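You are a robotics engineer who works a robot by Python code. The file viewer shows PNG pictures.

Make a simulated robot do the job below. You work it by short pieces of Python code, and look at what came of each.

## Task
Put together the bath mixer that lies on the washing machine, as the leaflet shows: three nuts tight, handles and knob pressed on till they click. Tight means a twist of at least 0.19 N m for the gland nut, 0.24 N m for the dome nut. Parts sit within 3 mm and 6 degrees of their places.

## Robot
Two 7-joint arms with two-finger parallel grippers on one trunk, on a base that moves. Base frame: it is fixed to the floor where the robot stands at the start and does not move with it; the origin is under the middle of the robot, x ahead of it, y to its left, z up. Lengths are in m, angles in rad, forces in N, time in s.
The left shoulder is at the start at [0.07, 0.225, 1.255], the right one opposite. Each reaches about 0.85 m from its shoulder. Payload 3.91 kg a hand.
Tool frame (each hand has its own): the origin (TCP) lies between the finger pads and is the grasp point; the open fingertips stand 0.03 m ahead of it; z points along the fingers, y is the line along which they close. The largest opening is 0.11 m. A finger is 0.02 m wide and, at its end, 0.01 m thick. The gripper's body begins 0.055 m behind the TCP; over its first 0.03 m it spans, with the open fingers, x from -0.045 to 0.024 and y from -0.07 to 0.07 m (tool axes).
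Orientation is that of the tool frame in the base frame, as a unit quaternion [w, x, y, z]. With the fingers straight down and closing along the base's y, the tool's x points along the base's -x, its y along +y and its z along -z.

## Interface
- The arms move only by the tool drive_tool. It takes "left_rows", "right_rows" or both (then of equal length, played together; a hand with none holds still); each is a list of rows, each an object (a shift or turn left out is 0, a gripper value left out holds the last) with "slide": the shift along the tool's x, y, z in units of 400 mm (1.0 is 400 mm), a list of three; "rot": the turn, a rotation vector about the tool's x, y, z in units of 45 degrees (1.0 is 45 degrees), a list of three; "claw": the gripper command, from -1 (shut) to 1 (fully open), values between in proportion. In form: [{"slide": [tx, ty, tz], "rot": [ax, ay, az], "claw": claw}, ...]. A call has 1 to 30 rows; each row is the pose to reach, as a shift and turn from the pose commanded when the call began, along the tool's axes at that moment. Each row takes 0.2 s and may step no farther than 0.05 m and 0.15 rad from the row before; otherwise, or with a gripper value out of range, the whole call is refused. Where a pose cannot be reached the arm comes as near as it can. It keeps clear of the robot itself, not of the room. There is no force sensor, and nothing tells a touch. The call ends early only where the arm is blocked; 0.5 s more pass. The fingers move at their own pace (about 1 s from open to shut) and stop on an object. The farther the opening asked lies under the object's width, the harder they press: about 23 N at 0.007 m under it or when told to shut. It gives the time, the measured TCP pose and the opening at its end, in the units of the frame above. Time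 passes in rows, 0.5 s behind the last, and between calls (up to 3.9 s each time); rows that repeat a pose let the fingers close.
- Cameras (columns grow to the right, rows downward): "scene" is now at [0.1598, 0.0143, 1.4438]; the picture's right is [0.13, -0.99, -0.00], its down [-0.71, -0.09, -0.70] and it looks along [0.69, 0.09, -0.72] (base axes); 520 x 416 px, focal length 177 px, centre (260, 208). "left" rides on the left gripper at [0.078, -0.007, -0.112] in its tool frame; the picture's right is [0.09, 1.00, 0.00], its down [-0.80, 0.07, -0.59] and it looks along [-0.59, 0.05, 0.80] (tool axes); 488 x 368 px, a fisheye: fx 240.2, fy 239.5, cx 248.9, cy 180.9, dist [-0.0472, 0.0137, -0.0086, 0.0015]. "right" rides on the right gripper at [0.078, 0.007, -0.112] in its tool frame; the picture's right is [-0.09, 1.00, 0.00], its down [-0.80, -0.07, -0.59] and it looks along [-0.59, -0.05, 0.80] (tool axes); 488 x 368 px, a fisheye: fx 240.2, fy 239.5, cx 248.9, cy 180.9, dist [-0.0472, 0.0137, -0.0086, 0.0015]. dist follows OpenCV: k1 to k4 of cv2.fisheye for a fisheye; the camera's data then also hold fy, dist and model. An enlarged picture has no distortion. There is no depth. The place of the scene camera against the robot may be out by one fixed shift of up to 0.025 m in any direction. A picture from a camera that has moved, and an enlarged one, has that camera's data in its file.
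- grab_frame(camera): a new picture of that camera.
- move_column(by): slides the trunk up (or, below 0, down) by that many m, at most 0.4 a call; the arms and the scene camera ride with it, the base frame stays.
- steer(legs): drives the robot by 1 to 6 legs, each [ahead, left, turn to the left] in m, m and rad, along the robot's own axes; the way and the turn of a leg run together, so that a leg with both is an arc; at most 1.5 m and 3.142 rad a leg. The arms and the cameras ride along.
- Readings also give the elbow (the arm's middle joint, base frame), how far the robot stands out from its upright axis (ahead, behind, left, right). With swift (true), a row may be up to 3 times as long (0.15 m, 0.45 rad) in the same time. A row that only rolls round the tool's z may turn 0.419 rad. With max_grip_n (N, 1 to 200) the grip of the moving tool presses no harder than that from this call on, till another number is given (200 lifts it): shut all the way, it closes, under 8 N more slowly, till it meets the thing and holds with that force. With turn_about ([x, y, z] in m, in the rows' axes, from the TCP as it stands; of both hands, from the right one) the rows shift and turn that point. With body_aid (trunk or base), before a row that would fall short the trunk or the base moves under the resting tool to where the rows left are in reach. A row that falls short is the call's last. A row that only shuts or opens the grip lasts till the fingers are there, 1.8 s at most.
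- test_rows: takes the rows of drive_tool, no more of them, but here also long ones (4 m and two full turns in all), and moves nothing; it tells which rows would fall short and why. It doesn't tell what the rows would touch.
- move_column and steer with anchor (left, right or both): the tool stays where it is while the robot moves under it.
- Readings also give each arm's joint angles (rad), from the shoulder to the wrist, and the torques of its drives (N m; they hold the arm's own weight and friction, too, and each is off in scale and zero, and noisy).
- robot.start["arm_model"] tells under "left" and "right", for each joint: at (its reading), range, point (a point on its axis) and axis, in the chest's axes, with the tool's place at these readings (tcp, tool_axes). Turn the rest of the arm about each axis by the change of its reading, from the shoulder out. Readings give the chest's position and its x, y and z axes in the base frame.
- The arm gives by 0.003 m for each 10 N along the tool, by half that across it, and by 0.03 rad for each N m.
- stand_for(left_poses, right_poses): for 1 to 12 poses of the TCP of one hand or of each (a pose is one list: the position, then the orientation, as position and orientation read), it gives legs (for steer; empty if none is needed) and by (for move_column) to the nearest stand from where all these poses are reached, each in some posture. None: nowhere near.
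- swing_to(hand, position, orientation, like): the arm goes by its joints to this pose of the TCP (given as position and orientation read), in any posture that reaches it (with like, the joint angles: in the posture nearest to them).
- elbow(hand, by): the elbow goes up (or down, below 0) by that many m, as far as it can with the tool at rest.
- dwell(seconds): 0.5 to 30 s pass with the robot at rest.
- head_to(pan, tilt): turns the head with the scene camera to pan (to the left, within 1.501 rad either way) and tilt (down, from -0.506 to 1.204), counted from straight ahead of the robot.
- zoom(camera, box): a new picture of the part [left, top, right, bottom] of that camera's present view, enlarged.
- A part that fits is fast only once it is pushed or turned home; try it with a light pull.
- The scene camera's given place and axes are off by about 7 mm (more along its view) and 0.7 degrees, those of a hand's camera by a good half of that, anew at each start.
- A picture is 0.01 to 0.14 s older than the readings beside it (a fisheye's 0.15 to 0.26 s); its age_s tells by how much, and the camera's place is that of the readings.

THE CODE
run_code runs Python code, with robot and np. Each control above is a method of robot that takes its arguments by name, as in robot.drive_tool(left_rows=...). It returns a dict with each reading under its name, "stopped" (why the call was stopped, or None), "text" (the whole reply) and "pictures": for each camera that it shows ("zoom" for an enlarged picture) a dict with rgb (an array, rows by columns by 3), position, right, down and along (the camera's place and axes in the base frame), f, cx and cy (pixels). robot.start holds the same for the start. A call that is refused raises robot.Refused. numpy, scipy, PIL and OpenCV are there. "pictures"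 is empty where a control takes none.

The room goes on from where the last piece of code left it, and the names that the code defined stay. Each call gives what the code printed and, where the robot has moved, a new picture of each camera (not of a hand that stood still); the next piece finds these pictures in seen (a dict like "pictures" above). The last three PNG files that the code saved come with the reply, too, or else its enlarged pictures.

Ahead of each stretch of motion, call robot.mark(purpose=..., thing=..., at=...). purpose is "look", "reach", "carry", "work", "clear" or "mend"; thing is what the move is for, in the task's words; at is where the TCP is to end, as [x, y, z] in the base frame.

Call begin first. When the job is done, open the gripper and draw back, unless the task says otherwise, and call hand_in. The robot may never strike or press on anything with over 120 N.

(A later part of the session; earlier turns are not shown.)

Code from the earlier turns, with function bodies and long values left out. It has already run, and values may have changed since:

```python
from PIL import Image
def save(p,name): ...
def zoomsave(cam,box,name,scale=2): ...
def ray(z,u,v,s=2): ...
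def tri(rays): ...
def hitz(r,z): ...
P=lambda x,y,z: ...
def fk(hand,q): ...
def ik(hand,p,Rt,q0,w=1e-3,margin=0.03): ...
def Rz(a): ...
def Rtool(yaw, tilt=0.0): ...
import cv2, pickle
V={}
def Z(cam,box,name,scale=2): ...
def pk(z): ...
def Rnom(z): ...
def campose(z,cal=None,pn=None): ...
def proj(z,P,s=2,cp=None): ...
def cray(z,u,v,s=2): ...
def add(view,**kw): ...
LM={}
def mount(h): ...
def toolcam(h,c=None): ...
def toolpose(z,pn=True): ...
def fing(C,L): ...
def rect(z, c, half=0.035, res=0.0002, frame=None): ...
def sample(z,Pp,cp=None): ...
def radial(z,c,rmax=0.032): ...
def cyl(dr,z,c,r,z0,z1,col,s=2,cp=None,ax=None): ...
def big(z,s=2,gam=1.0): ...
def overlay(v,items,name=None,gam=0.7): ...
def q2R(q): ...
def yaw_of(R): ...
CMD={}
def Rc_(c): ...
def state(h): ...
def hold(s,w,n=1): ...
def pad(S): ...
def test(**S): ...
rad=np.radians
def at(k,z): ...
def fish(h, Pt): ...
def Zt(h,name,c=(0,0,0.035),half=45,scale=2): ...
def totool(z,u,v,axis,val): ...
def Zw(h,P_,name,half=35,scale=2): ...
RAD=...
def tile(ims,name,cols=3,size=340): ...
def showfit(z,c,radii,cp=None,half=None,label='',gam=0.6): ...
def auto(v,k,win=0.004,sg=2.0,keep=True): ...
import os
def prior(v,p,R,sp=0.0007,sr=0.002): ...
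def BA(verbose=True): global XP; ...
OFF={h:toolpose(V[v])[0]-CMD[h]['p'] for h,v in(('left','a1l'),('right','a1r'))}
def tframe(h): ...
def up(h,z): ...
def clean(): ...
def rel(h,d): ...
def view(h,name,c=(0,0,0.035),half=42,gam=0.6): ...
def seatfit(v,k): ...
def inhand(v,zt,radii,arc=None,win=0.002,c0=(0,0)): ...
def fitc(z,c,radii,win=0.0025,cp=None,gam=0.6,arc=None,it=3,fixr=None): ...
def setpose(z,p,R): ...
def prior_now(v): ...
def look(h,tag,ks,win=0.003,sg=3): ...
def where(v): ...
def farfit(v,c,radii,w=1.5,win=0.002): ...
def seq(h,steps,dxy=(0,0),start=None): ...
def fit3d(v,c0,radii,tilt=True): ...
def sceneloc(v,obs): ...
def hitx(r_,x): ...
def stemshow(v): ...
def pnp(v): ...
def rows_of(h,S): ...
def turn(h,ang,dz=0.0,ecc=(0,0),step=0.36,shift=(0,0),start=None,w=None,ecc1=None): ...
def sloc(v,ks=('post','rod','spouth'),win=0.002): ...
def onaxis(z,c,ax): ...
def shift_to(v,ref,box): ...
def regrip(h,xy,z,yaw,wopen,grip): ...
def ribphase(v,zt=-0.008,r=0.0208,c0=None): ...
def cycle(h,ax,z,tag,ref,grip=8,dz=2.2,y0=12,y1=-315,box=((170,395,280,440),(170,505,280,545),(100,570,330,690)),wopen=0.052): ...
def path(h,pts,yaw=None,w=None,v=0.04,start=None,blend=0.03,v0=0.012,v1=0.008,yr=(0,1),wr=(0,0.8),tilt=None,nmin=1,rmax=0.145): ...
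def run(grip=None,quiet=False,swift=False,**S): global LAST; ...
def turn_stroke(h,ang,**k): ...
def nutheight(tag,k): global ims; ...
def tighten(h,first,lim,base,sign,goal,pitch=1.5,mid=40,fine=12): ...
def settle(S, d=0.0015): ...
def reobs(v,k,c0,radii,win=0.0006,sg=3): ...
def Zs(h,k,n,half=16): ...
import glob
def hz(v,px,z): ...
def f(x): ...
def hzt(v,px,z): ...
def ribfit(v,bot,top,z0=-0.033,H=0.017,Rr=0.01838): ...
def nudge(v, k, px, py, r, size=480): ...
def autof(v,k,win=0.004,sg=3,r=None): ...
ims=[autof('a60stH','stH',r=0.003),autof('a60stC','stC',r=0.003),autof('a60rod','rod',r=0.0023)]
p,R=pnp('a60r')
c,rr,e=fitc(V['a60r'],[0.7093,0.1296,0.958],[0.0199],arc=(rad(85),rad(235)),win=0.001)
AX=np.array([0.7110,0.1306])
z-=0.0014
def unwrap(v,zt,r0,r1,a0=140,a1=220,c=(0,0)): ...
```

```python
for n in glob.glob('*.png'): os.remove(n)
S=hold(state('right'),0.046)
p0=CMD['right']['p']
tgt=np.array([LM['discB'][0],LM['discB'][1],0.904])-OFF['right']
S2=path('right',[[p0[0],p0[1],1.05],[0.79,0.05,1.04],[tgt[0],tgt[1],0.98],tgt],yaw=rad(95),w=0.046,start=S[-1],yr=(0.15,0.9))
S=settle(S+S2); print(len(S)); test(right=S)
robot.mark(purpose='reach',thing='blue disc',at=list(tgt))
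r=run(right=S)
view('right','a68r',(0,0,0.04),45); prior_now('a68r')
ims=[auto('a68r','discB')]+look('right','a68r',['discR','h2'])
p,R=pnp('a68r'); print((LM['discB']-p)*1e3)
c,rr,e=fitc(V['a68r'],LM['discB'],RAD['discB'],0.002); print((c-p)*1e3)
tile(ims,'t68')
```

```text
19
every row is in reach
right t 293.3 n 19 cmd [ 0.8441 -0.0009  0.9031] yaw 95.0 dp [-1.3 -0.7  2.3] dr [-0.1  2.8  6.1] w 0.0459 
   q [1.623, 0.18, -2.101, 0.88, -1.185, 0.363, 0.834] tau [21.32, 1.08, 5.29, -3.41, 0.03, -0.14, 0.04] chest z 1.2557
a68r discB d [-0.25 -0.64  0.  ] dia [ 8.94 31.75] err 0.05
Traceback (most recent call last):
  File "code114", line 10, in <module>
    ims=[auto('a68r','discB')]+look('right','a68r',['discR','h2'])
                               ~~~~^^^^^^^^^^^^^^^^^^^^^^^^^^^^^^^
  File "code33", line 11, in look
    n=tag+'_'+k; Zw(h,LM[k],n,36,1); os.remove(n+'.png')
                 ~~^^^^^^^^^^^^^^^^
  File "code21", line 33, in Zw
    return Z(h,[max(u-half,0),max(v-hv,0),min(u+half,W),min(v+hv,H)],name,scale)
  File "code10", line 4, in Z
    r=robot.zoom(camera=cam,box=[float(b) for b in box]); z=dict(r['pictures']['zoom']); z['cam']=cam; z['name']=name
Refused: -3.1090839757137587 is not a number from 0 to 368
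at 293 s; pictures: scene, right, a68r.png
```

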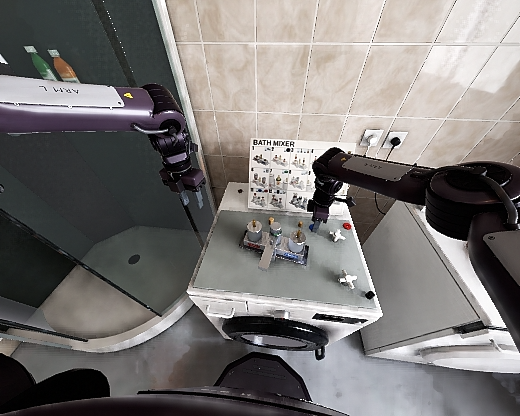

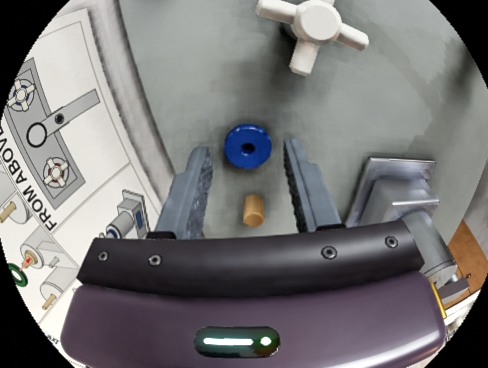

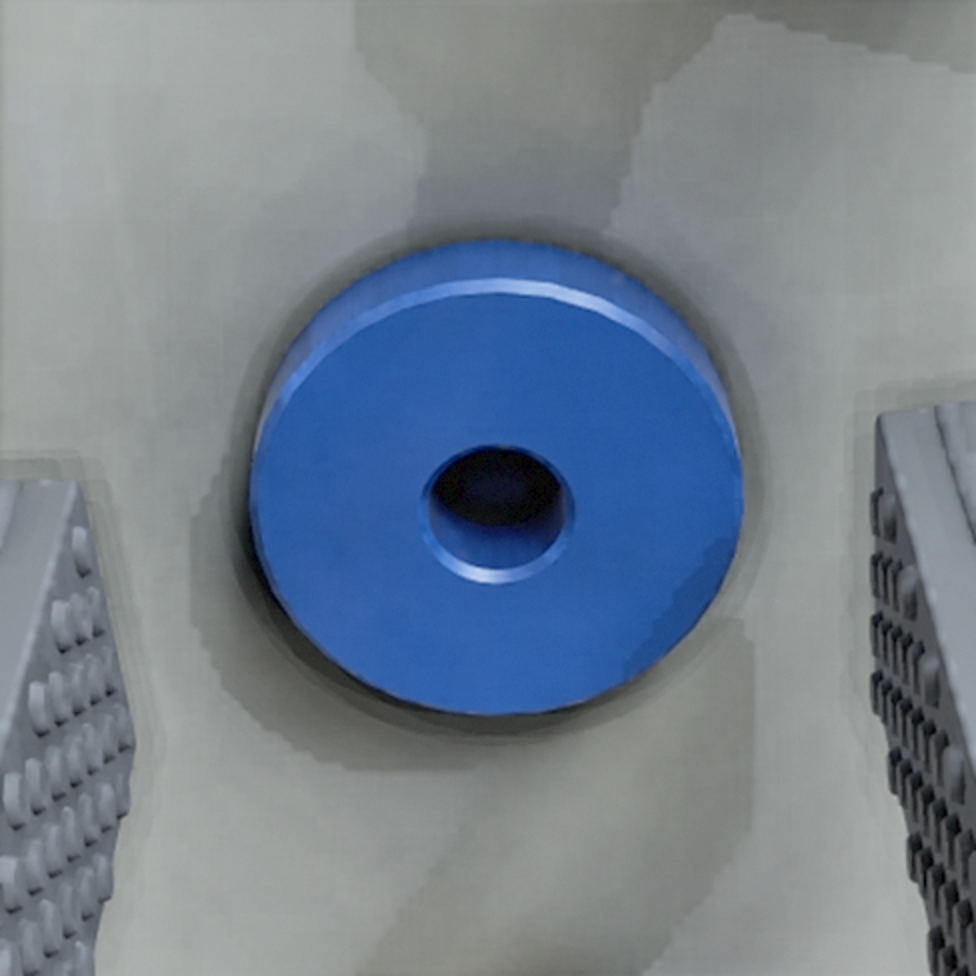

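```python
ims=[auto('a68r','discB')]+look('right','a68r',['h2'])
p,R=pnp('a68r')
c,rr,e=fitc(V['a68r'],LM['discB'],RAD['discB'],0.002); d=(c-p)*1e3; print(d,c)
zc=0.8907-OFF['right'][2]; dz=(CMD['right']['p'][2]-zc)*1e3
robot.mark(purpose='reach',thing='blue disc',at=list(rel('right',[d[0],d[1],-dz])))
S=seq('right',[dz*0.4,dz*0.8,dz],d[:2]); S+=hold(S[-1],0.0,2)
r=run(grip=9,right=S)
view('right','a69r',(0,0,0.025),45); prior_now('a69r')
ims=[]; inhand('a69r',-0.0242,RAD['discB']); fit3d('a69r',[0,0,-0.0242],RAD['discB'])
```

```text
a68r discB d [-0.25 -0.64  0.  ] dia [ 8.94 31.75] err 0.05
a68r_h2 h2 d [-0.5  -0.12  0.  ] dia [17.77] err 0.03
  pnp [-0.2  0.4  0.1 -0.2] sd [0.26 0.23 0.29 1.67 1.79 1.49]
a68r tcp [ 0.8427 -0.0016  0.905 ] z axis [-0.0022  0.0001 -1.    ] yaw 95.25 off [-1.37 -0.7   1.93]
[ -0.5689  -0.5449 -38.7269] [ 0.8421 -0.0021  0.8663]
right t 295.8 n 5 cmd [ 0.8435 -0.0014  0.8898] yaw 95.0 dp [-2.1 -1.1  1.4] dr [-2.9  2.7 -3.8] w 0.0313 
   q [1.595, 0.175, -2.101, 0.864, -1.169, 0.349, 0.84] tau [22.23, 1.67, 5.2, -2.99, -0.02, -0.25, 0.14] chest z 1.2556
in hand [  0.2018   0.0729 -24.2   ] [ 8.9259 31.7504] 0.06
a69r [  0.95   0.05 -25.47] tilt deg [-0.9 -0.1] 204 149.0
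at 296 s; pictures: scene, right, a69r.png
```

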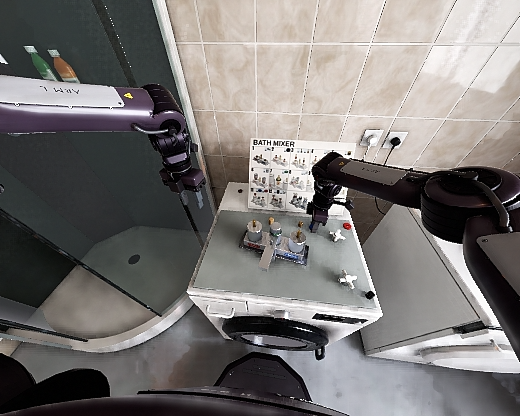

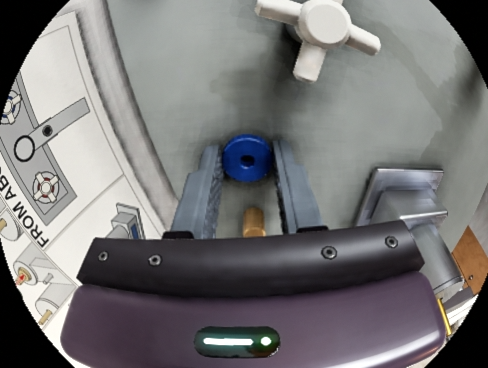

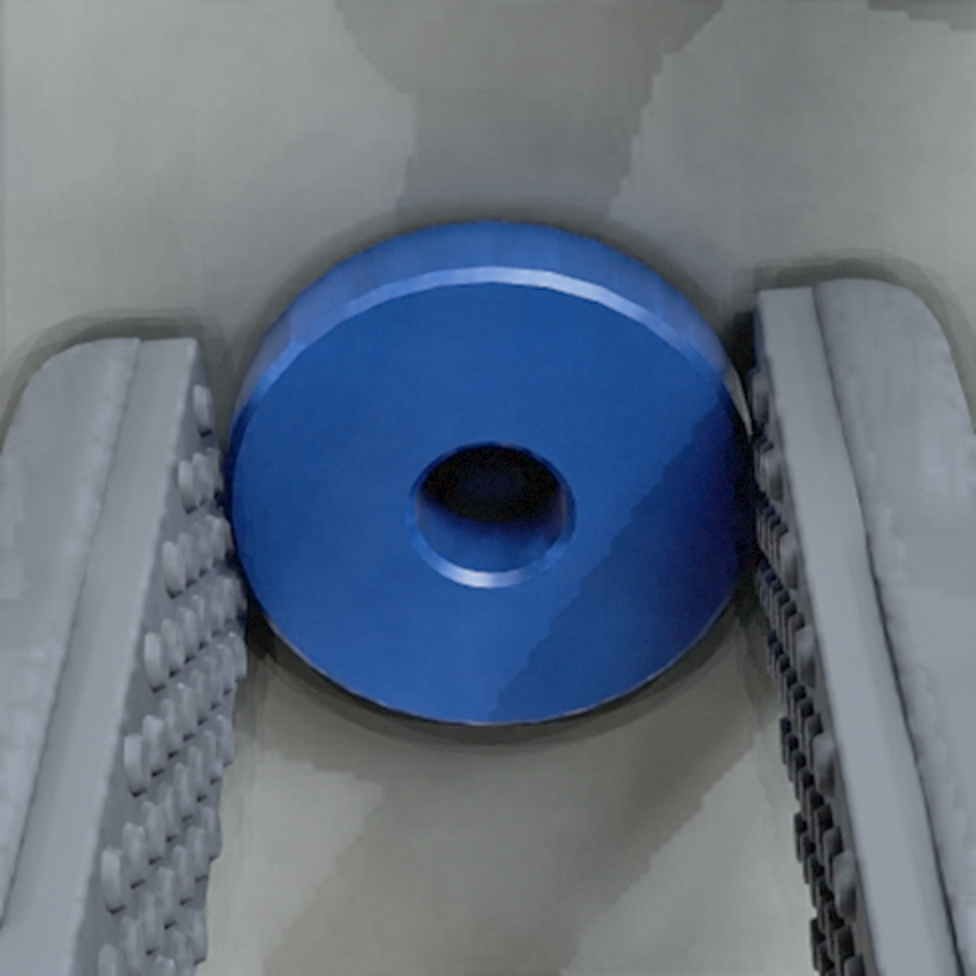

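```python
p0=CMD['right']['p']
tgt=np.array([0.7113,0.0546,1.0230])
S=settle(path('right',[[p0[0],p0[1],0.975],[0.775,0.03,1.042],[tgt[0],tgt[1],1.042],tgt],yaw=rad(85),yr=(0.2,0.8)))
print(np.round(np.array(S)[:,:3],3))
robot.mark(purpose='carry',thing='blue disc',at=list(tgt))
r=run(right=S)
view('right','a70r',(0,0,0.04),55); prior_now('a70r')
Zw('scene',LM['stC'],'a70s',20)
```

```text
[[ 0.844 -0.001  0.901]
 [ 0.844 -0.001  0.924]
 [ 0.842 -0.001  0.96 ]
 [ 0.827  0.006  0.991]
 [ 0.802  0.017  1.015]
 [ 0.776  0.029  1.036]
 [ 0.746  0.041  1.042]
 [ 0.723  0.05   1.04 ]
 [ 0.713  0.054  1.03 ]
 [ 0.712  0.054  1.024]
 [ 0.711  0.055  1.023]]
right t 298.2 n 11 cmd [0.7113 0.0546 1.023 ] yaw 85.0 dp [-3.5 -2.4  1.6] dr [ 0.1  2.8 -1.8] w 0.0313 
   q [1.986, 0.311, -2.019, 1.614, -1.237, 0.38, 1.538] tau [17.65, 2.35, 7.64, -3.49, 0.04, -0.24, 0.06] chest z 1.2561
at 298 s; pictures: scene, right, a70r.png, a70s.png
```

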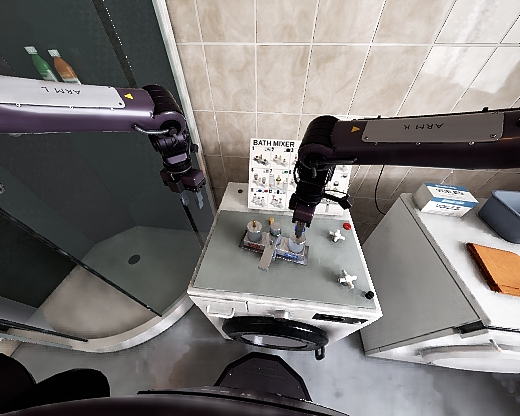

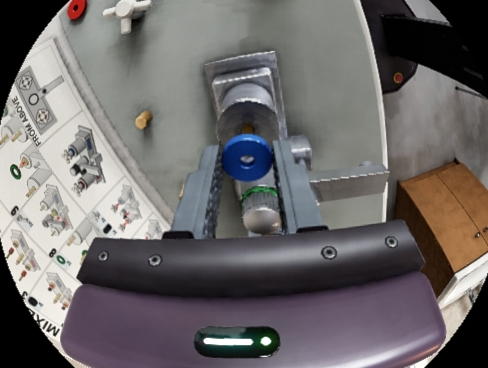

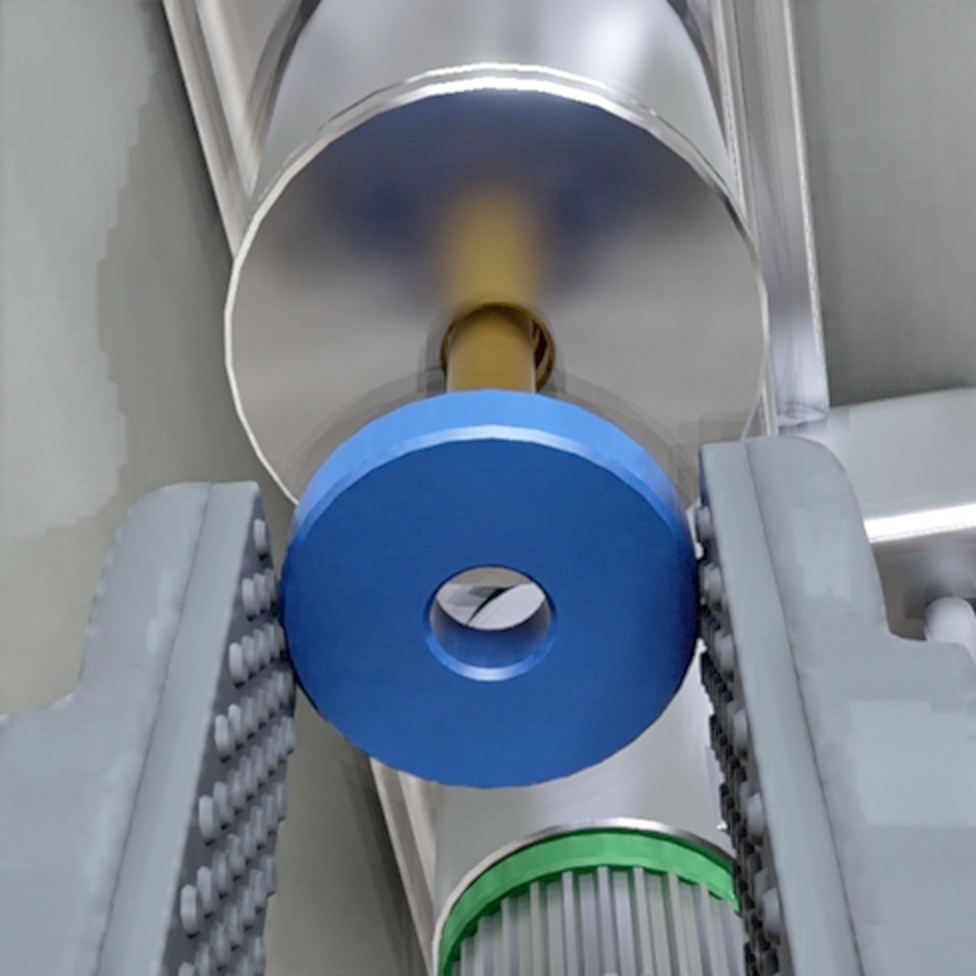

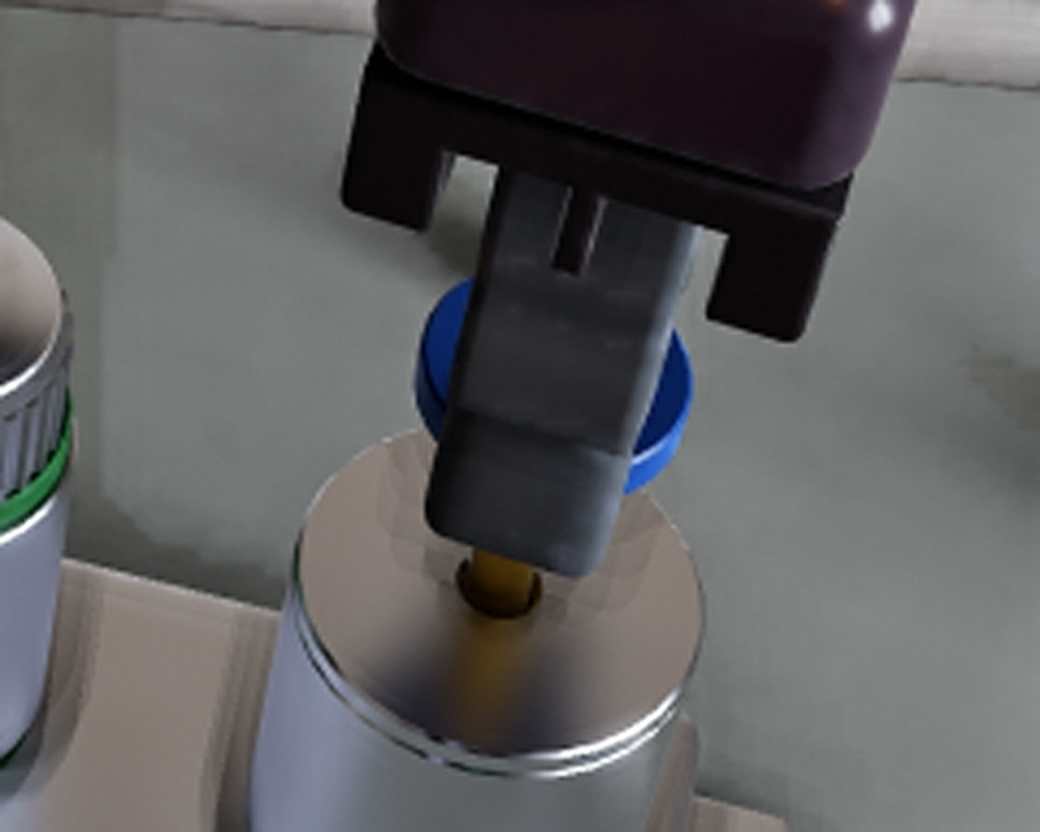

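```python
ims=look('right','a70r',['h2','discR'])
p,R=pnp('a70r')
b=inhand('a70r',-0.0245,RAD['discB']); print(b,(b-LM['stC'])*1e3)
c,rr,e=fitc(V['a70r'],[0.7095,0.0544,0.956],[0.0254],0.002,arc=(rad(150),rad(380))); print('shroud',c,(c-b)*1e3,e); ims.append(showfit(V['a70r'],c,rr))
c2,rr,e=fitc(V['a70r'],c,[0.0048],0.001,arc=(rad(160),rad(370))); print('hole',c2,(c2-b)*1e3,e); ims.append(showfit(V['a70r'],c2,rr,half=0.01))
print('stem mid',hz('a70r',(491,375),0.956))
tile(ims,'t70',cols=3)
print([k for k in V if k.startswith('a5') or k.startswith('a6')])
```

```text
a70r_h2 h2 d [-1.07  0.31  0.  ] dia [17.17] err 0.08
a70r_discR discR d [-1.52  0.07  0.  ] dia [ 8.8  31.58] err 0.09
  pnp [-0.7 -0.  -0.5  0.7] sd [0.53 0.46 0.51 1.56 1.67 1.6 ]
a70r tcp [0.7095 0.0527 1.0245] z axis [-0.0005  0.0002 -1.    ] yaw 84.99 off [-1.77 -1.86  1.54]
in hand [  0.4769   0.0967 -24.5   ] [ 8.951  31.7851] 0.03
[0.7095 0.0532 1.    ] [-0.0339 -1.3757 13.0414]
shroud [0.7086 0.0534 0.956 ] [ -0.9009   0.2123 -44.0414] 0.0001414100210084329
hole [0.7087 0.0537 0.956 ] [ -0.7451   0.525  -44.0414] 9.997388794776255e-05
stem mid [0.7095 0.0543 0.956 ]
['a5r', 'a5l', 'a5s', 'a5l_nutA', 'a5l_shr1', 'a5r_g1', 'a5r_g2', 'a5r_ww1', 'a5r_ww2', 'a5r_discB', 'a6r', 'a6l', 'a50l', 'a50r', 'a50s', 'a51l', 'a52l', 'a52s', 'a52l_h2', 'a52l_g1', 'a52l_stH', 'a52l_stC', 'a52r', 'a53l', 'a53s', 'a50r_h1', 'a54r', 'a55r', 'a55s', 'a55r_discB', 'a55r_h2', 'a56r', 'a56l', 'a57r', 'a57r_discR', 'a57r_discB', 'a57r_h2', 'a57d', 'a58r', 'a59r', 'a59l', 'a59s', 'a59stH', 'a59stC', 'a59rod', 'a60r', 'a60l', 'a60stH', 'a60stC', 'a60rod', 'a61r', 'a61l', 'a62r', 'a63r', 'a64r', 'a65r0', 'a65r1', 'a65s', 'a65z', 'a66z', 'a67z', 'a67y', 'a68r', 'a68r_h2', 'a69r']
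at 298 s; pictures: t70.png
```

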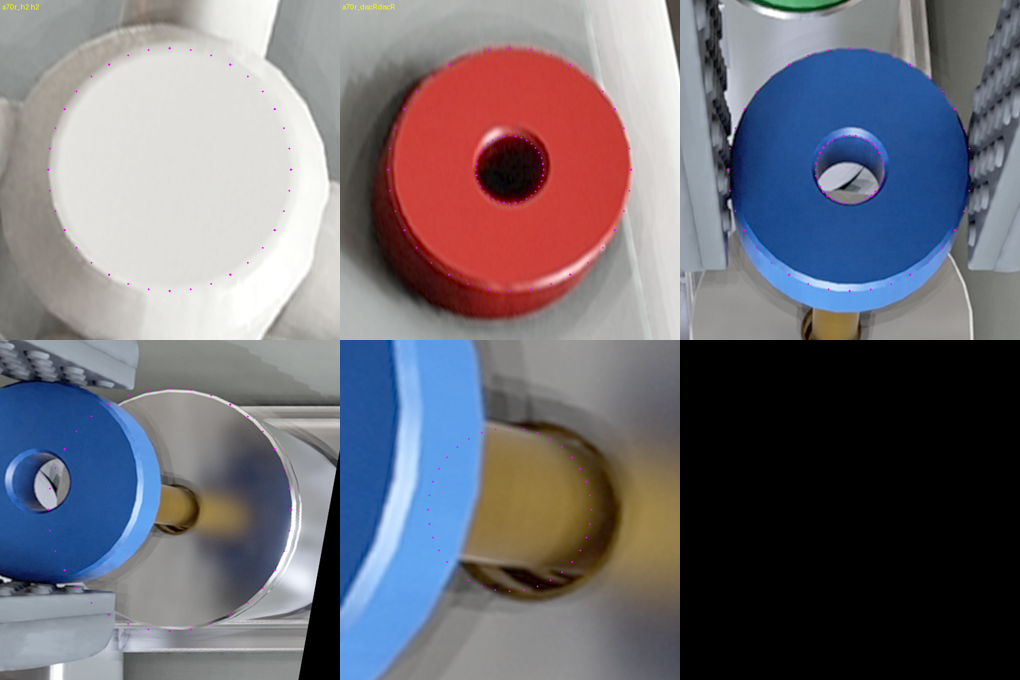

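```python
def hx(v,px,x=0.7095):
    o,d=cray(V[v],*px); return o+d*(x-o[0])/d[0]
for px in [(502,565),(499,590),(554.5,378),(416,372),(693,385)]: print(px,np.round(hx('a70s',px)*1e3,1))
for px in [(937,495),(913,592),(921,560)]: print(px,np.round(hx('a59s',px)*1e3,1))
for px in [(151,305),(159,406),(154,370)]: print(px,np.round(hx('a59s',px)*1e3,1))
```

```text
(502, 565) [709.5  54.1 959.2]
(499, 590) [709.5  53.7 953.9]
(554.5, 378) [709.5  53.6 997.4]
(416, 372) [709.5  69.5 992.4]
(693, 385) [ 709.5   38.1 1002.1]
(937, 495) [709.5  54.2 986.3]
(913, 592) [709.5  54.  956.4]
(921, 560) [709.5  54.  966.5]
(151, 305) [709.5 204.  986.7]
(159, 406) [709.5 203.2 956.3]
(154, 370) [709.5 203.9 967.2]
at 298 s; pictures: none, as the robot has not moved
```

```python
robot.mark(purpose='carry',thing='blue disc',at=list(rel('right',[0,0.6,-35])))
r=run(right=seq('right',[1.5,4,7,10],(0,0.6)))
view('right','a71r',(0,0,0.03),45)
dpz=(r['right_position'][2]-CMD['right']['p'][2])*1e3; print(dpz)
```

```text
right t 299.4 n 4 cmd [0.7113 0.0552 1.013 ] yaw 85.0 dp [-1.9 -1.8  0.9] dr [ 0.2  5.7 -1.8] w 0.0313 
   q [1.965, 0.307, -2.025, 1.609, -1.225, 0.363, 1.538] tau [17.64, 2.51, 7.76, -2.84, 0.07, -0.26, 0.15] chest z 1.2561
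0.9000000000001229
at 299 s; pictures: scene, right, a71r.png
```

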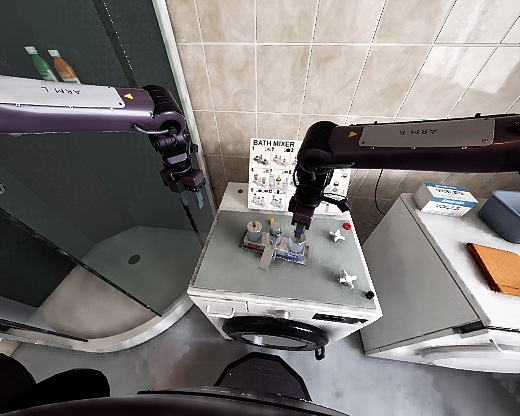

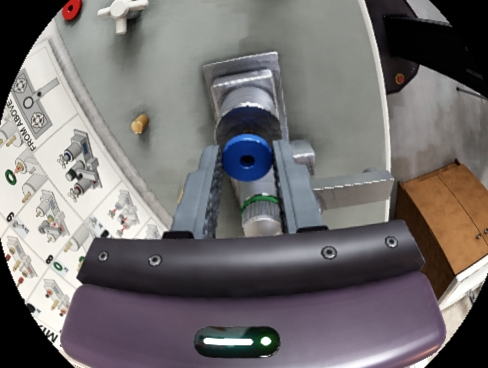

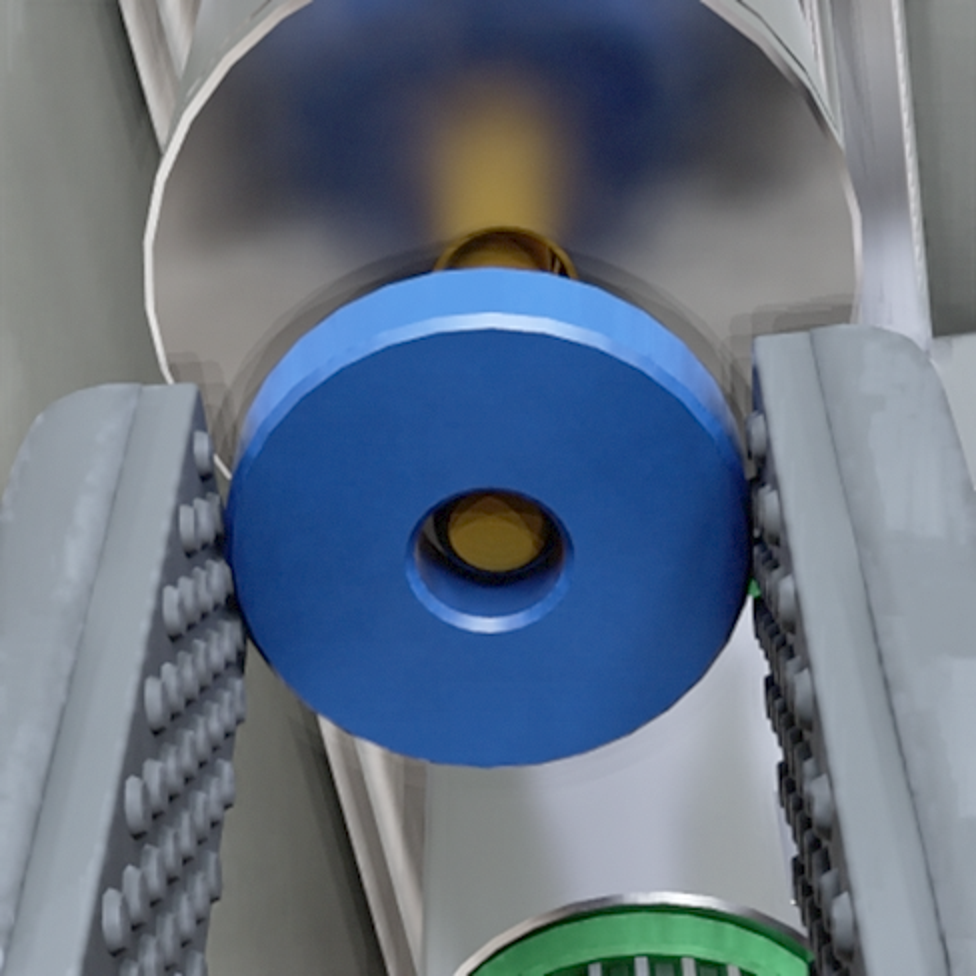

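```python
r=run(right=seq('right',[4,11,18,23.5,26,27.3],(-0.2,0.2)))
view('right','a72r',(0,0,0.025),55); prior_now('a72r')
```

```text
right t 300.7 n 6 cmd [0.7111 0.0554 0.9857] yaw 85.0 dp [-1.5 -1.3  2.2] dr [0.1 2.8 1. ] w 0.0313 
   q [1.911, 0.3, -2.042, 1.597, -1.192, 0.316, 1.538] tau [16.75, 1.2, 7.4, -3.3, 0.08, -0.34, 0.08] chest z 1.2561
at 301 s; pictures: scene, right, a72r.png
```

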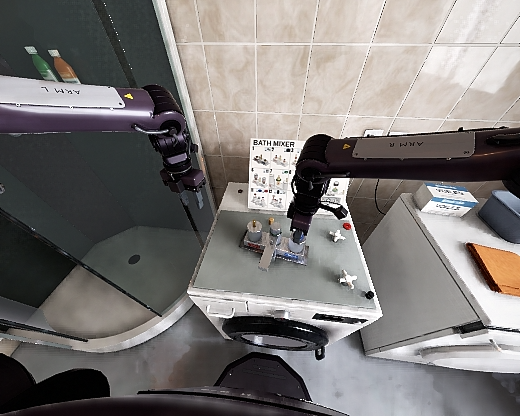

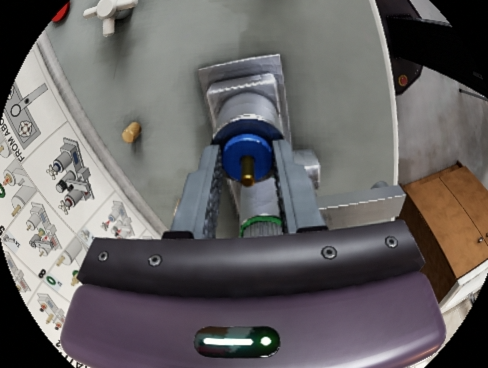

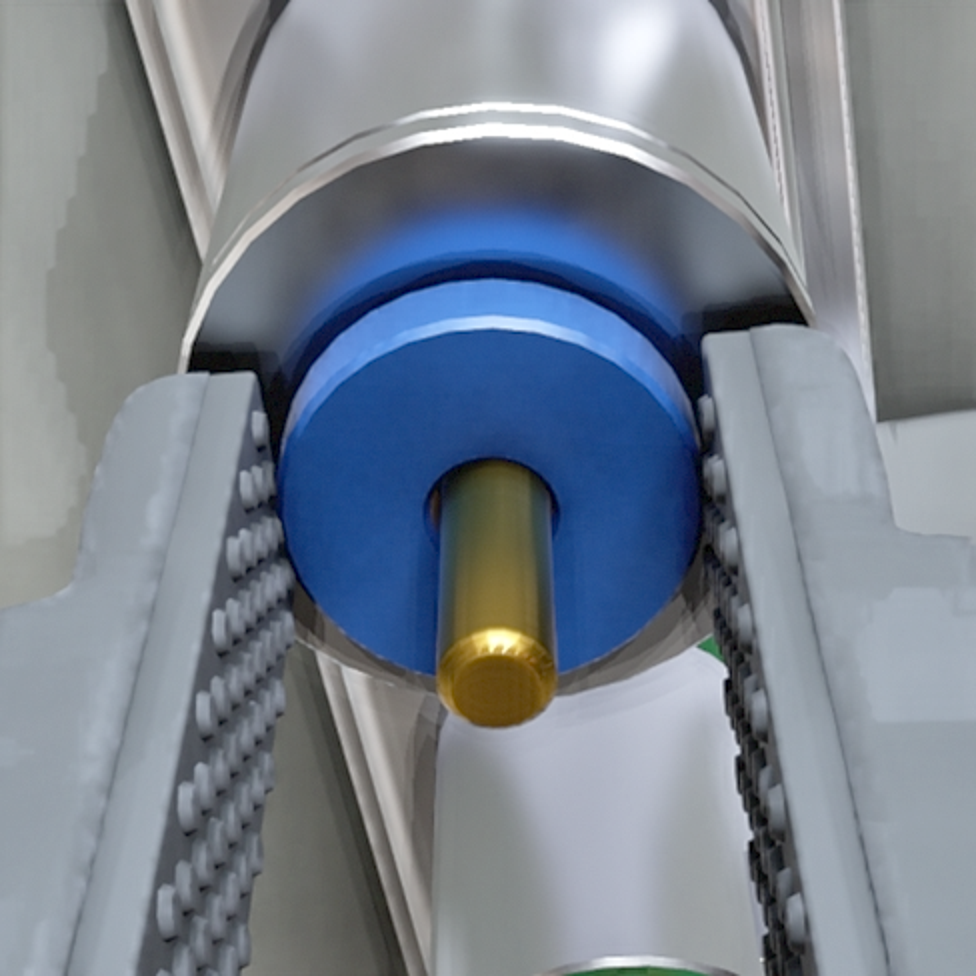

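```python
for n in glob.glob('*.png'): os.remove(n)
S=hold(state('right'),0.044)
p0=CMD['right']['p']
tgt=np.array([LM['discR'][0],LM['discR'][1],0.904])-OFF['right']
S2=path('right',[[p0[0],p0[1],1.045],[0.80,-0.04,1.02],[tgt[0],tgt[1],0.97],tgt],yaw=rad(85),w=0.046,start=S[-1],yr=(0.15,0.9))
S=settle(S+S2); print(len(S)); test(right=S)
robot.mark(purpose='reach',thing='red disc',at=list(tgt))
r=run(right=S)
view('right','a73r',(0,0,0.04),45); prior_now('a73r')
ims=[auto('a73r','discR')]+look('right','a73r',['h2'])
p,R=pnp('a73r')
c,rr,e=fitc(V['a73r'],LM['discR'],RAD['discR'],0.002); d=(c-p)*1e3; print(d,c)
```

```text
15
every row is in reach
right t 305.1 n 15 cmd [ 0.8935 -0.1321  0.9031] yaw 85.0 dp [-2.1 -2.5  2.9] dr [0. 0. 1.] w 0.0455 
   q [1.609, 0.312, -2.229, 0.698, -1.141, 0.504, 0.744] tau [22.83, 1.31, 4.2, -4.17, -0.08, -0.16, 0.16] chest z 1.2563
a73r discR d [-1.51  0.18  0.  ] dia [ 9.13 32.08] err 0.07
a73r_h2 h2 d [-1.69  0.89  0.  ] dia [17.64] err 0.22
  pnp [-0.5  0.6 -0.1 -1. ] sd [0.32 0.3  0.35 1.73 1.74 1.56]
a73r tcp [ 0.8929 -0.1339  0.9045] z axis [ 0.0009  0.0006 -1.    ] yaw 85.04 off [-0.53 -1.84  1.39]
[ -1.4369   0.551  -38.65  ] [ 0.8915 -0.1334  0.8658]
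at 305 s; pictures: scene, right, a73r.png
```

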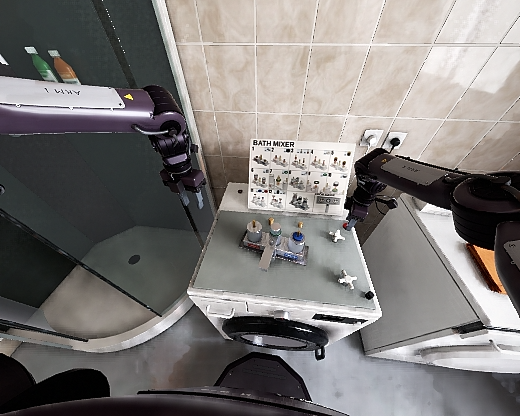

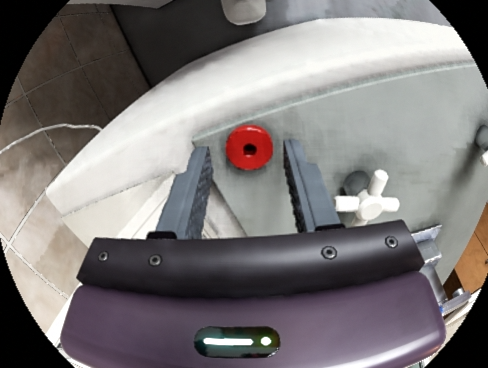

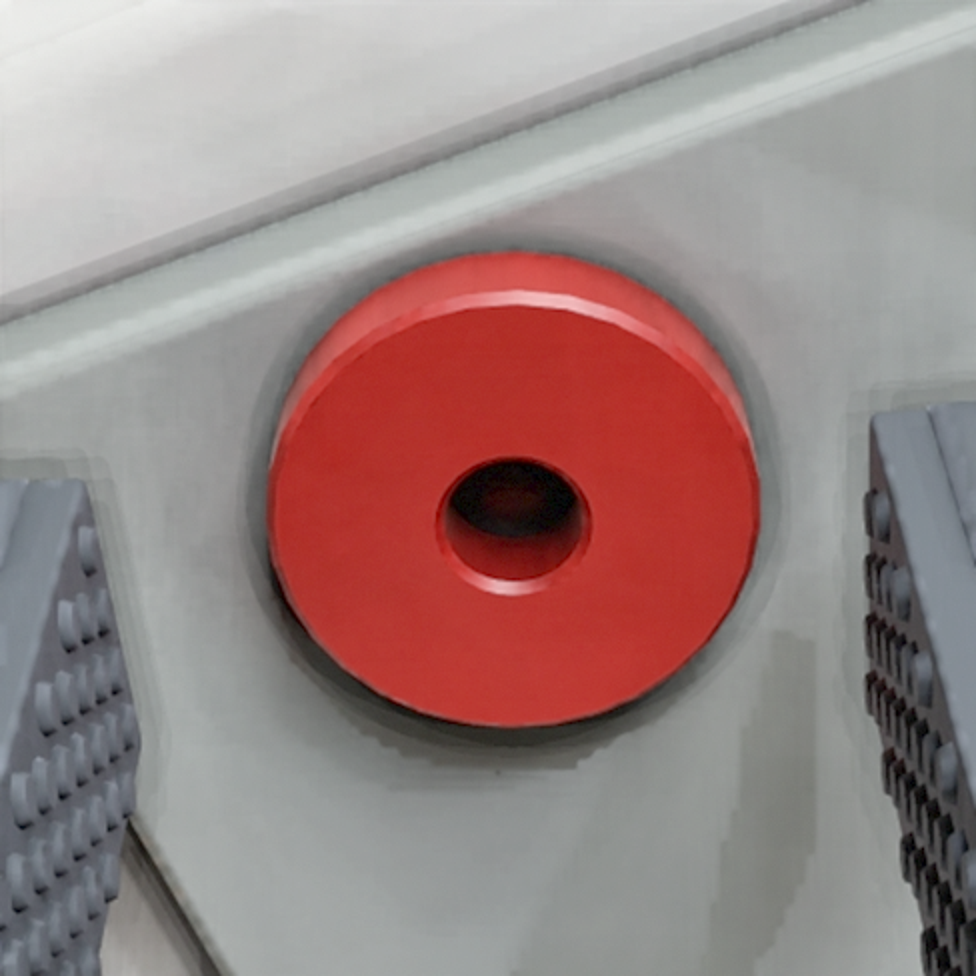

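```python
dz=(CMD['right']['p'][2]-0.8898)*1e3
robot.mark(purpose='reach',thing='red disc',at=list(rel('right',[-1.2,0.7,-dz])))
S=seq('right',[dz*0.4,dz*0.8,dz],(-1.2,0.7)); S+=hold(S[-1],0.0,2)
r=run(grip=9,right=S)
view('right','a74r',(0,0,0.025),45); prior_now('a74r')
ims=[]; inhand('a74r',-0.0245,RAD['discR']); fit3d('a74r',[0,0,-0.0242],RAD['discR'])
assert 0.029<r['right_width']<0.034
p0=CMD['right']['p']
tgt=np.array([0.7112,0.2054,1.0230])
S=settle(path('right',[[p0[0],p0[1],0.975],[0.80,0.04,1.045],[tgt[0],tgt[1],1.045],tgt],yaw=rad(65),yr=(0.2,0.8)))
print(np.round(np.array(S)[:,:3],3)); test(right=S)
```

```text
right t 308.0 n 5 cmd [ 0.8923 -0.1314  0.8898] yaw 85.0 dp [-2.8 -0.8  1.7] dr [1.6 4.2 1. ] w 0.0293 
   q [1.578, 0.291, -2.236, 0.661, -1.126, 0.513, 0.74] tau [21.34, 1.46, 3.79, -3.72, -0.04, -0.14, 0.1] chest z 1.2564
in hand [ -1.4941   0.0524 -24.5   ] [ 8.9225 31.7515] 0.06
a74r [ -0.95   0.01 -25.49] tilt deg [-0.6 -0.5] 209 152.2
[[ 0.892 -0.131  0.902]
 [ 0.892 -0.131  0.928]
 [ 0.89  -0.127  0.967]
 [ 0.875 -0.099  0.988]
 [ 0.857 -0.066  1.002]
 [ 0.839 -0.033  1.015]
 [ 0.822  0.     1.029]
 [ 0.804  0.033  1.041]
 [ 0.785  0.068  1.045]
 [ 0.766  0.103  1.045]
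 [ 0.747  0.138  1.045]
 [ 0.73   0.17   1.045]
 [ 0.718  0.194  1.042]
 [ 0.712  0.204  1.031]
 [ 0.711  0.205  1.024]
 [ 0.711  0.205  1.023]]
every row is in reach
at 308 s; pictures: scene, right, a74r.png
```

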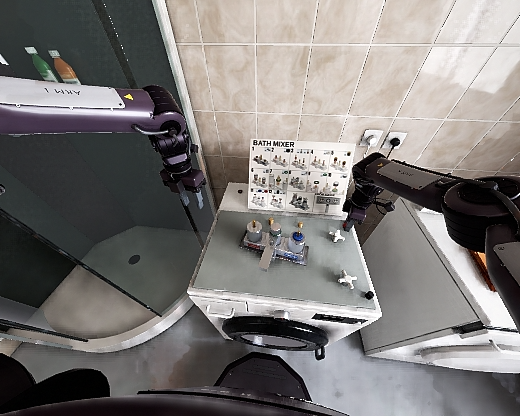

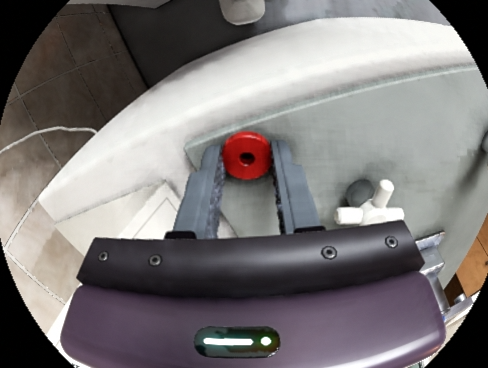

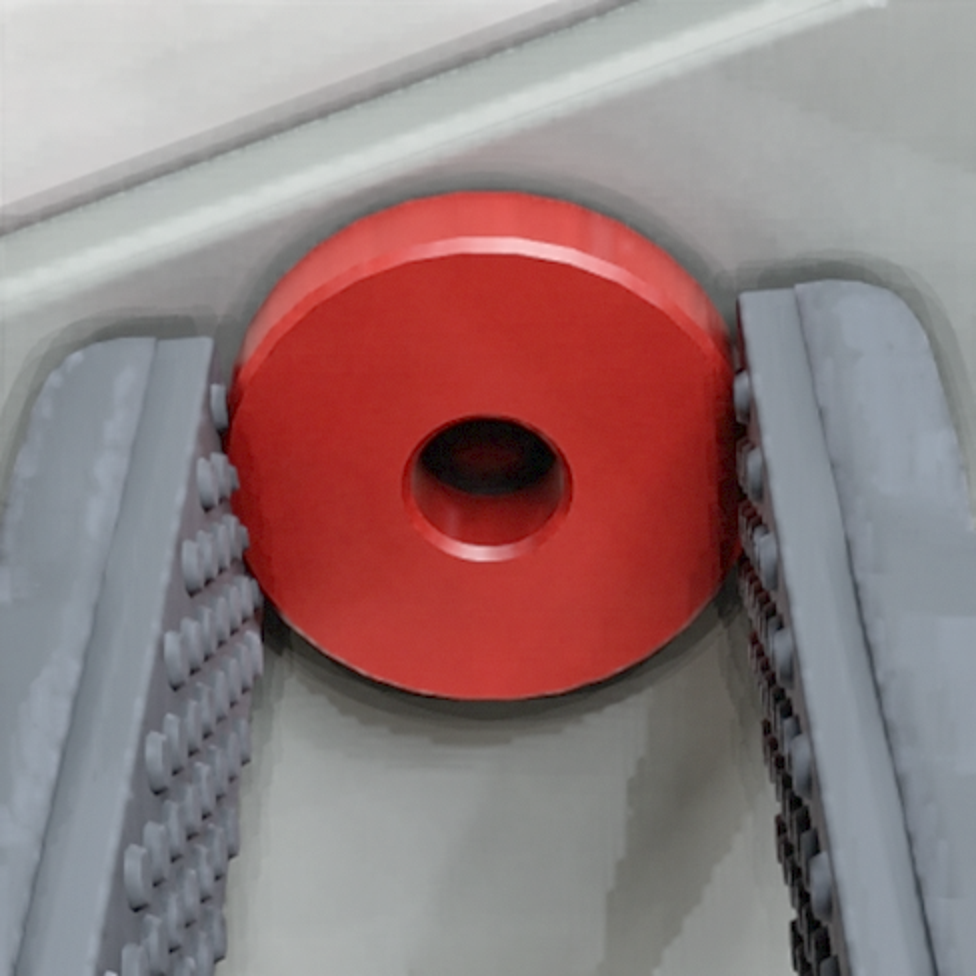

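```python
tgt=np.array([0.7117,0.2066,1.0230])
S=settle(path('right',[[p0[0],p0[1],0.975],[0.80,0.04,1.045],[tgt[0],tgt[1],1.045],tgt],yaw=rad(65),yr=(0.2,0.8)))
robot.mark(purpose='carry',thing='red disc',at=list(tgt))
r=run(right=S)
view('right','a75r',(0,0,0.04),55); prior_now('a75r')
Zw('scene',LM['stH'],'a75s',20)
Zw('left',LM['stH'],'a75l',30)
```

```text
right t 312.3 n 16 cmd [0.7117 0.2066 1.023 ] yaw 65.0 dp [-1.4 -1.   1. ] dr [-0.5  4.4  4.4] w 0.0293 
   q [1.93, -0.206, -2.053, 1.077, -1.236, 0.571, 1.899] tau [18.88, 5.16, 6.2, -4.3, -0.09, -0.23, 0.19] chest z 1.2546
at 312 s; pictures: scene, right, a75r.png, a75s.png, a75l.png
```

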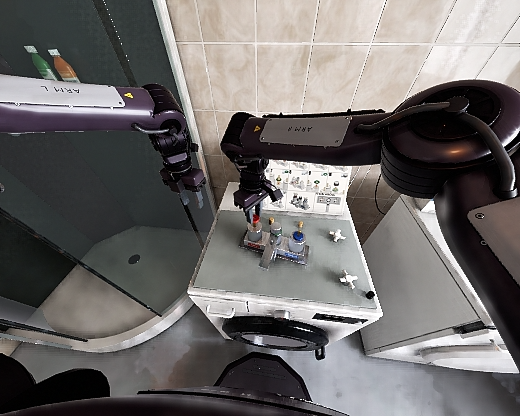

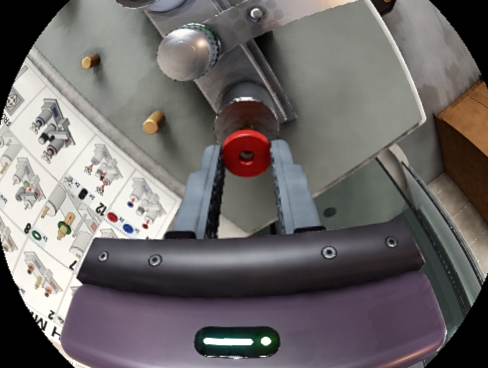

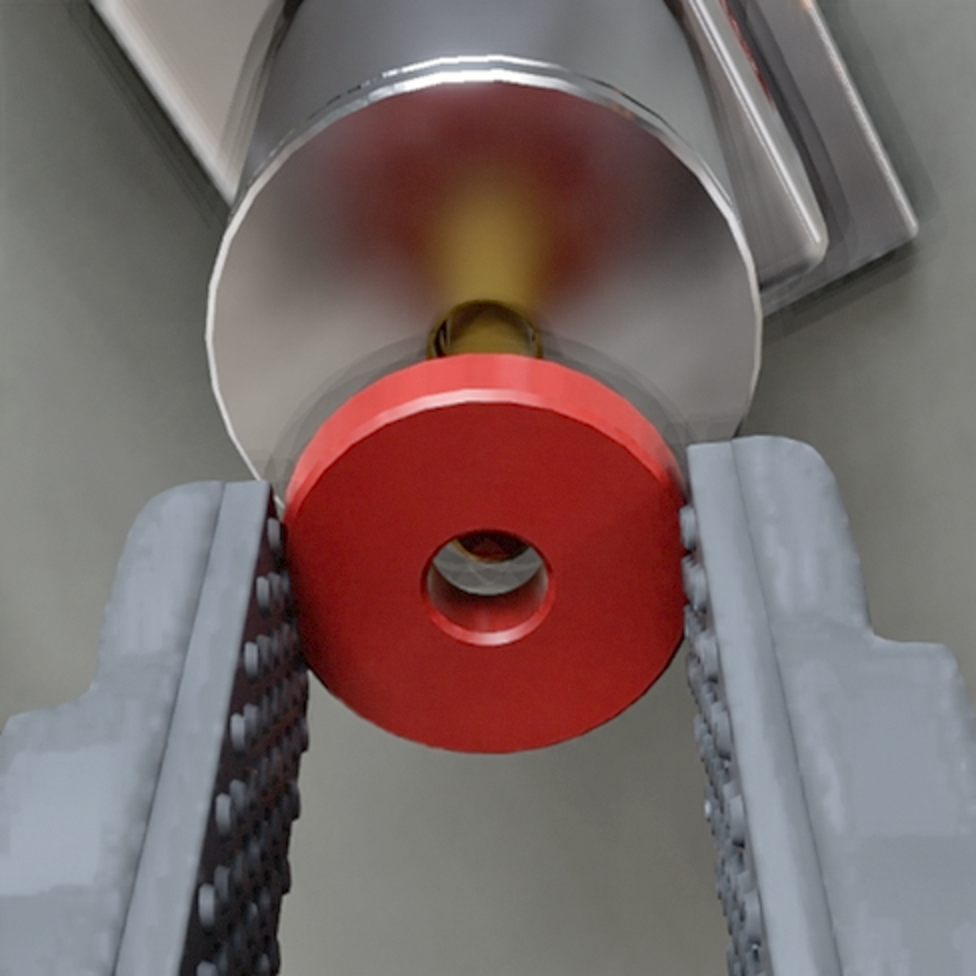

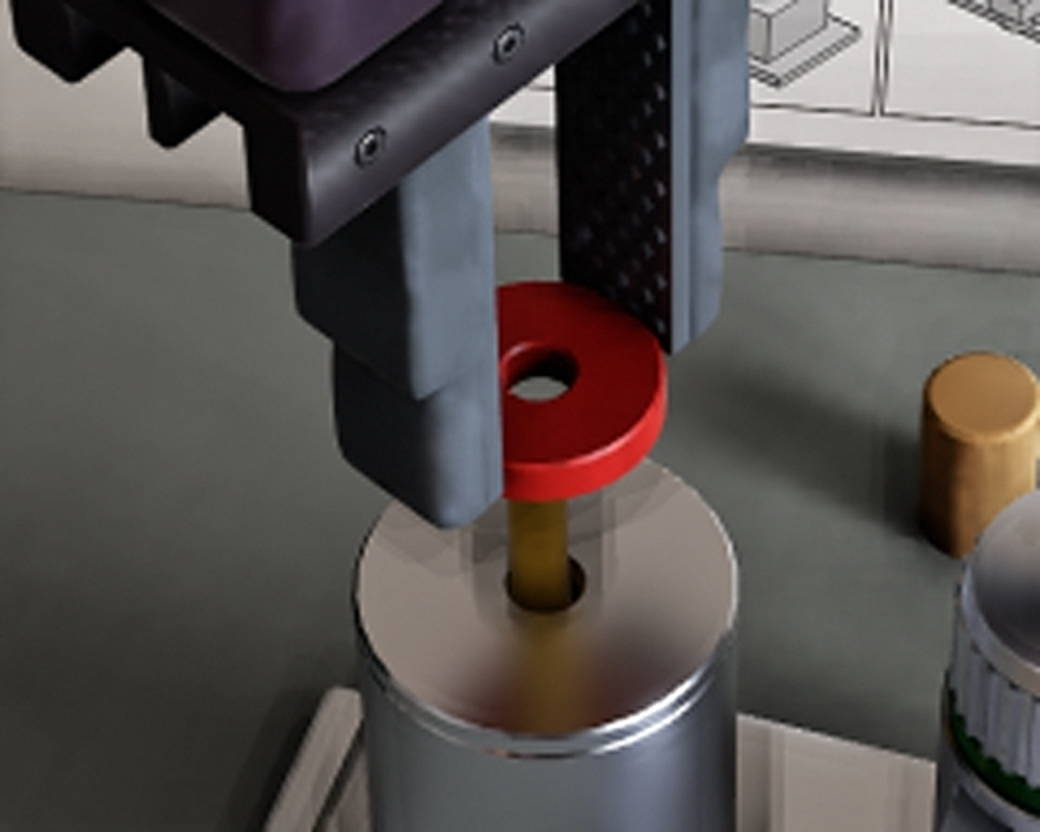

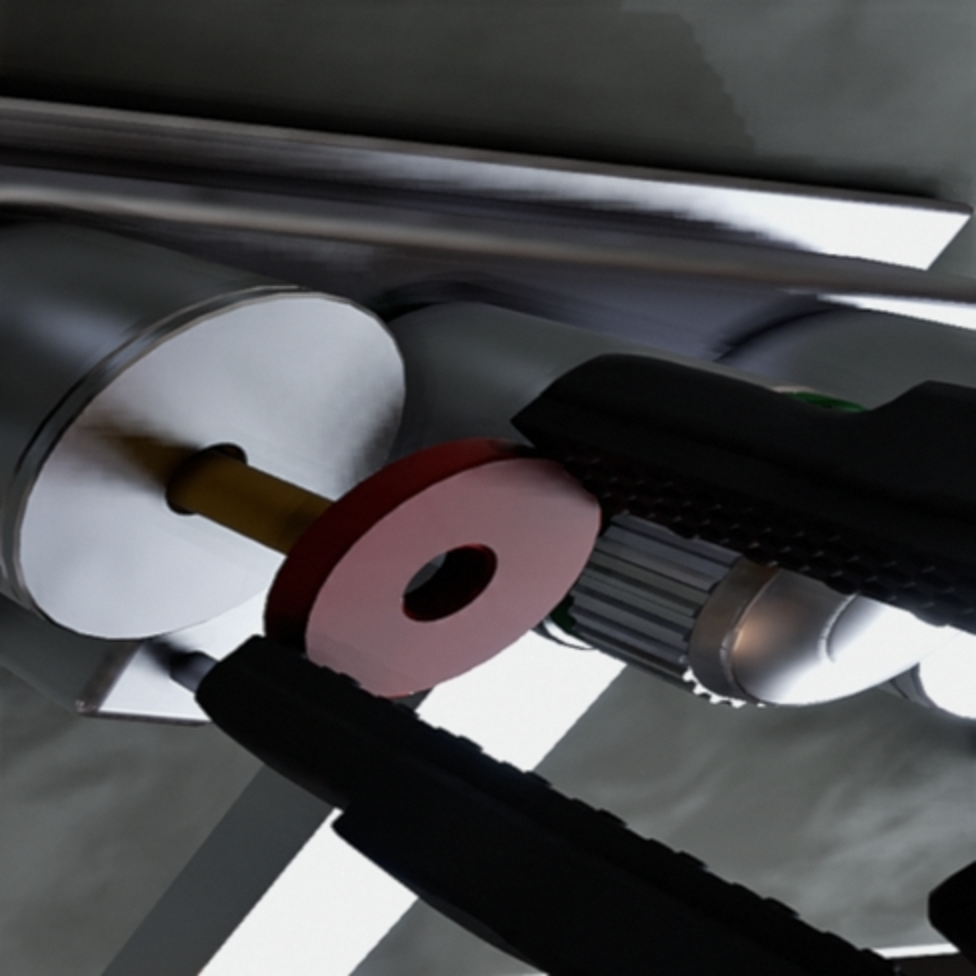

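```python
robot.mark(purpose='carry',thing='red disc',at=list(rel('right',[-0.35,0.25,-37])))
r=run(right=seq('right',[1.5,4,7,10],(-0.35,0.25)))
dpz=(r['right_position'][2]-CMD['right']['p'][2])*1e3
ims=[]; view('right','a76r',(0,0,0.03),45); inhand('a76r',-0.0245,RAD['discR']); x=fit3d('a76r',[-0.0015,0,-0.0242],RAD['discR'])
if dpz<2.6 and abs(x[3])<0.06 and x[2]<-0.024:
    r=run(right=seq('right',[4,11,18,23.5,26,27.0]))
    view('right','a77r',(0,0,0.025),55); prior_now('a77r')
```

```text
right t 313.6 n 4 cmd [0.7114 0.2069 1.013 ] yaw 65.0 dp [-1.8 -2.5  0.4] dr [-0.5  4.4  4.4] w 0.0293 
   q [1.909, -0.208, -2.056, 1.079, -1.225, 0.552, 1.904] tau [18.11, 5.27, 6.07, -4.1, 0.07, -0.25, 0.17] chest z 1.2546
in hand [ -2.0224  -0.2188 -24.5   ] [ 9.3098 30.7563] 0.18
a76r [ -0.64  -0.12 -28.17] tilt deg [-1.6 -0.6] 206 137.4
right t 314.9 n 6 cmd [0.7114 0.2069 0.986 ] yaw 65.0 dp [-2.4 -1.9  3.4] dr [0.6 2.8 1.6] w 0.0293 
   q [1.859, -0.213, -2.072, 1.065, -1.197, 0.511, 1.909] tau [15.5, 3.05, 4.75, -3.42, -0.16, 0.11, 0.09] chest z 1.2559
at 315 s; pictures: scene, right, a76r.png, a77r.png
```

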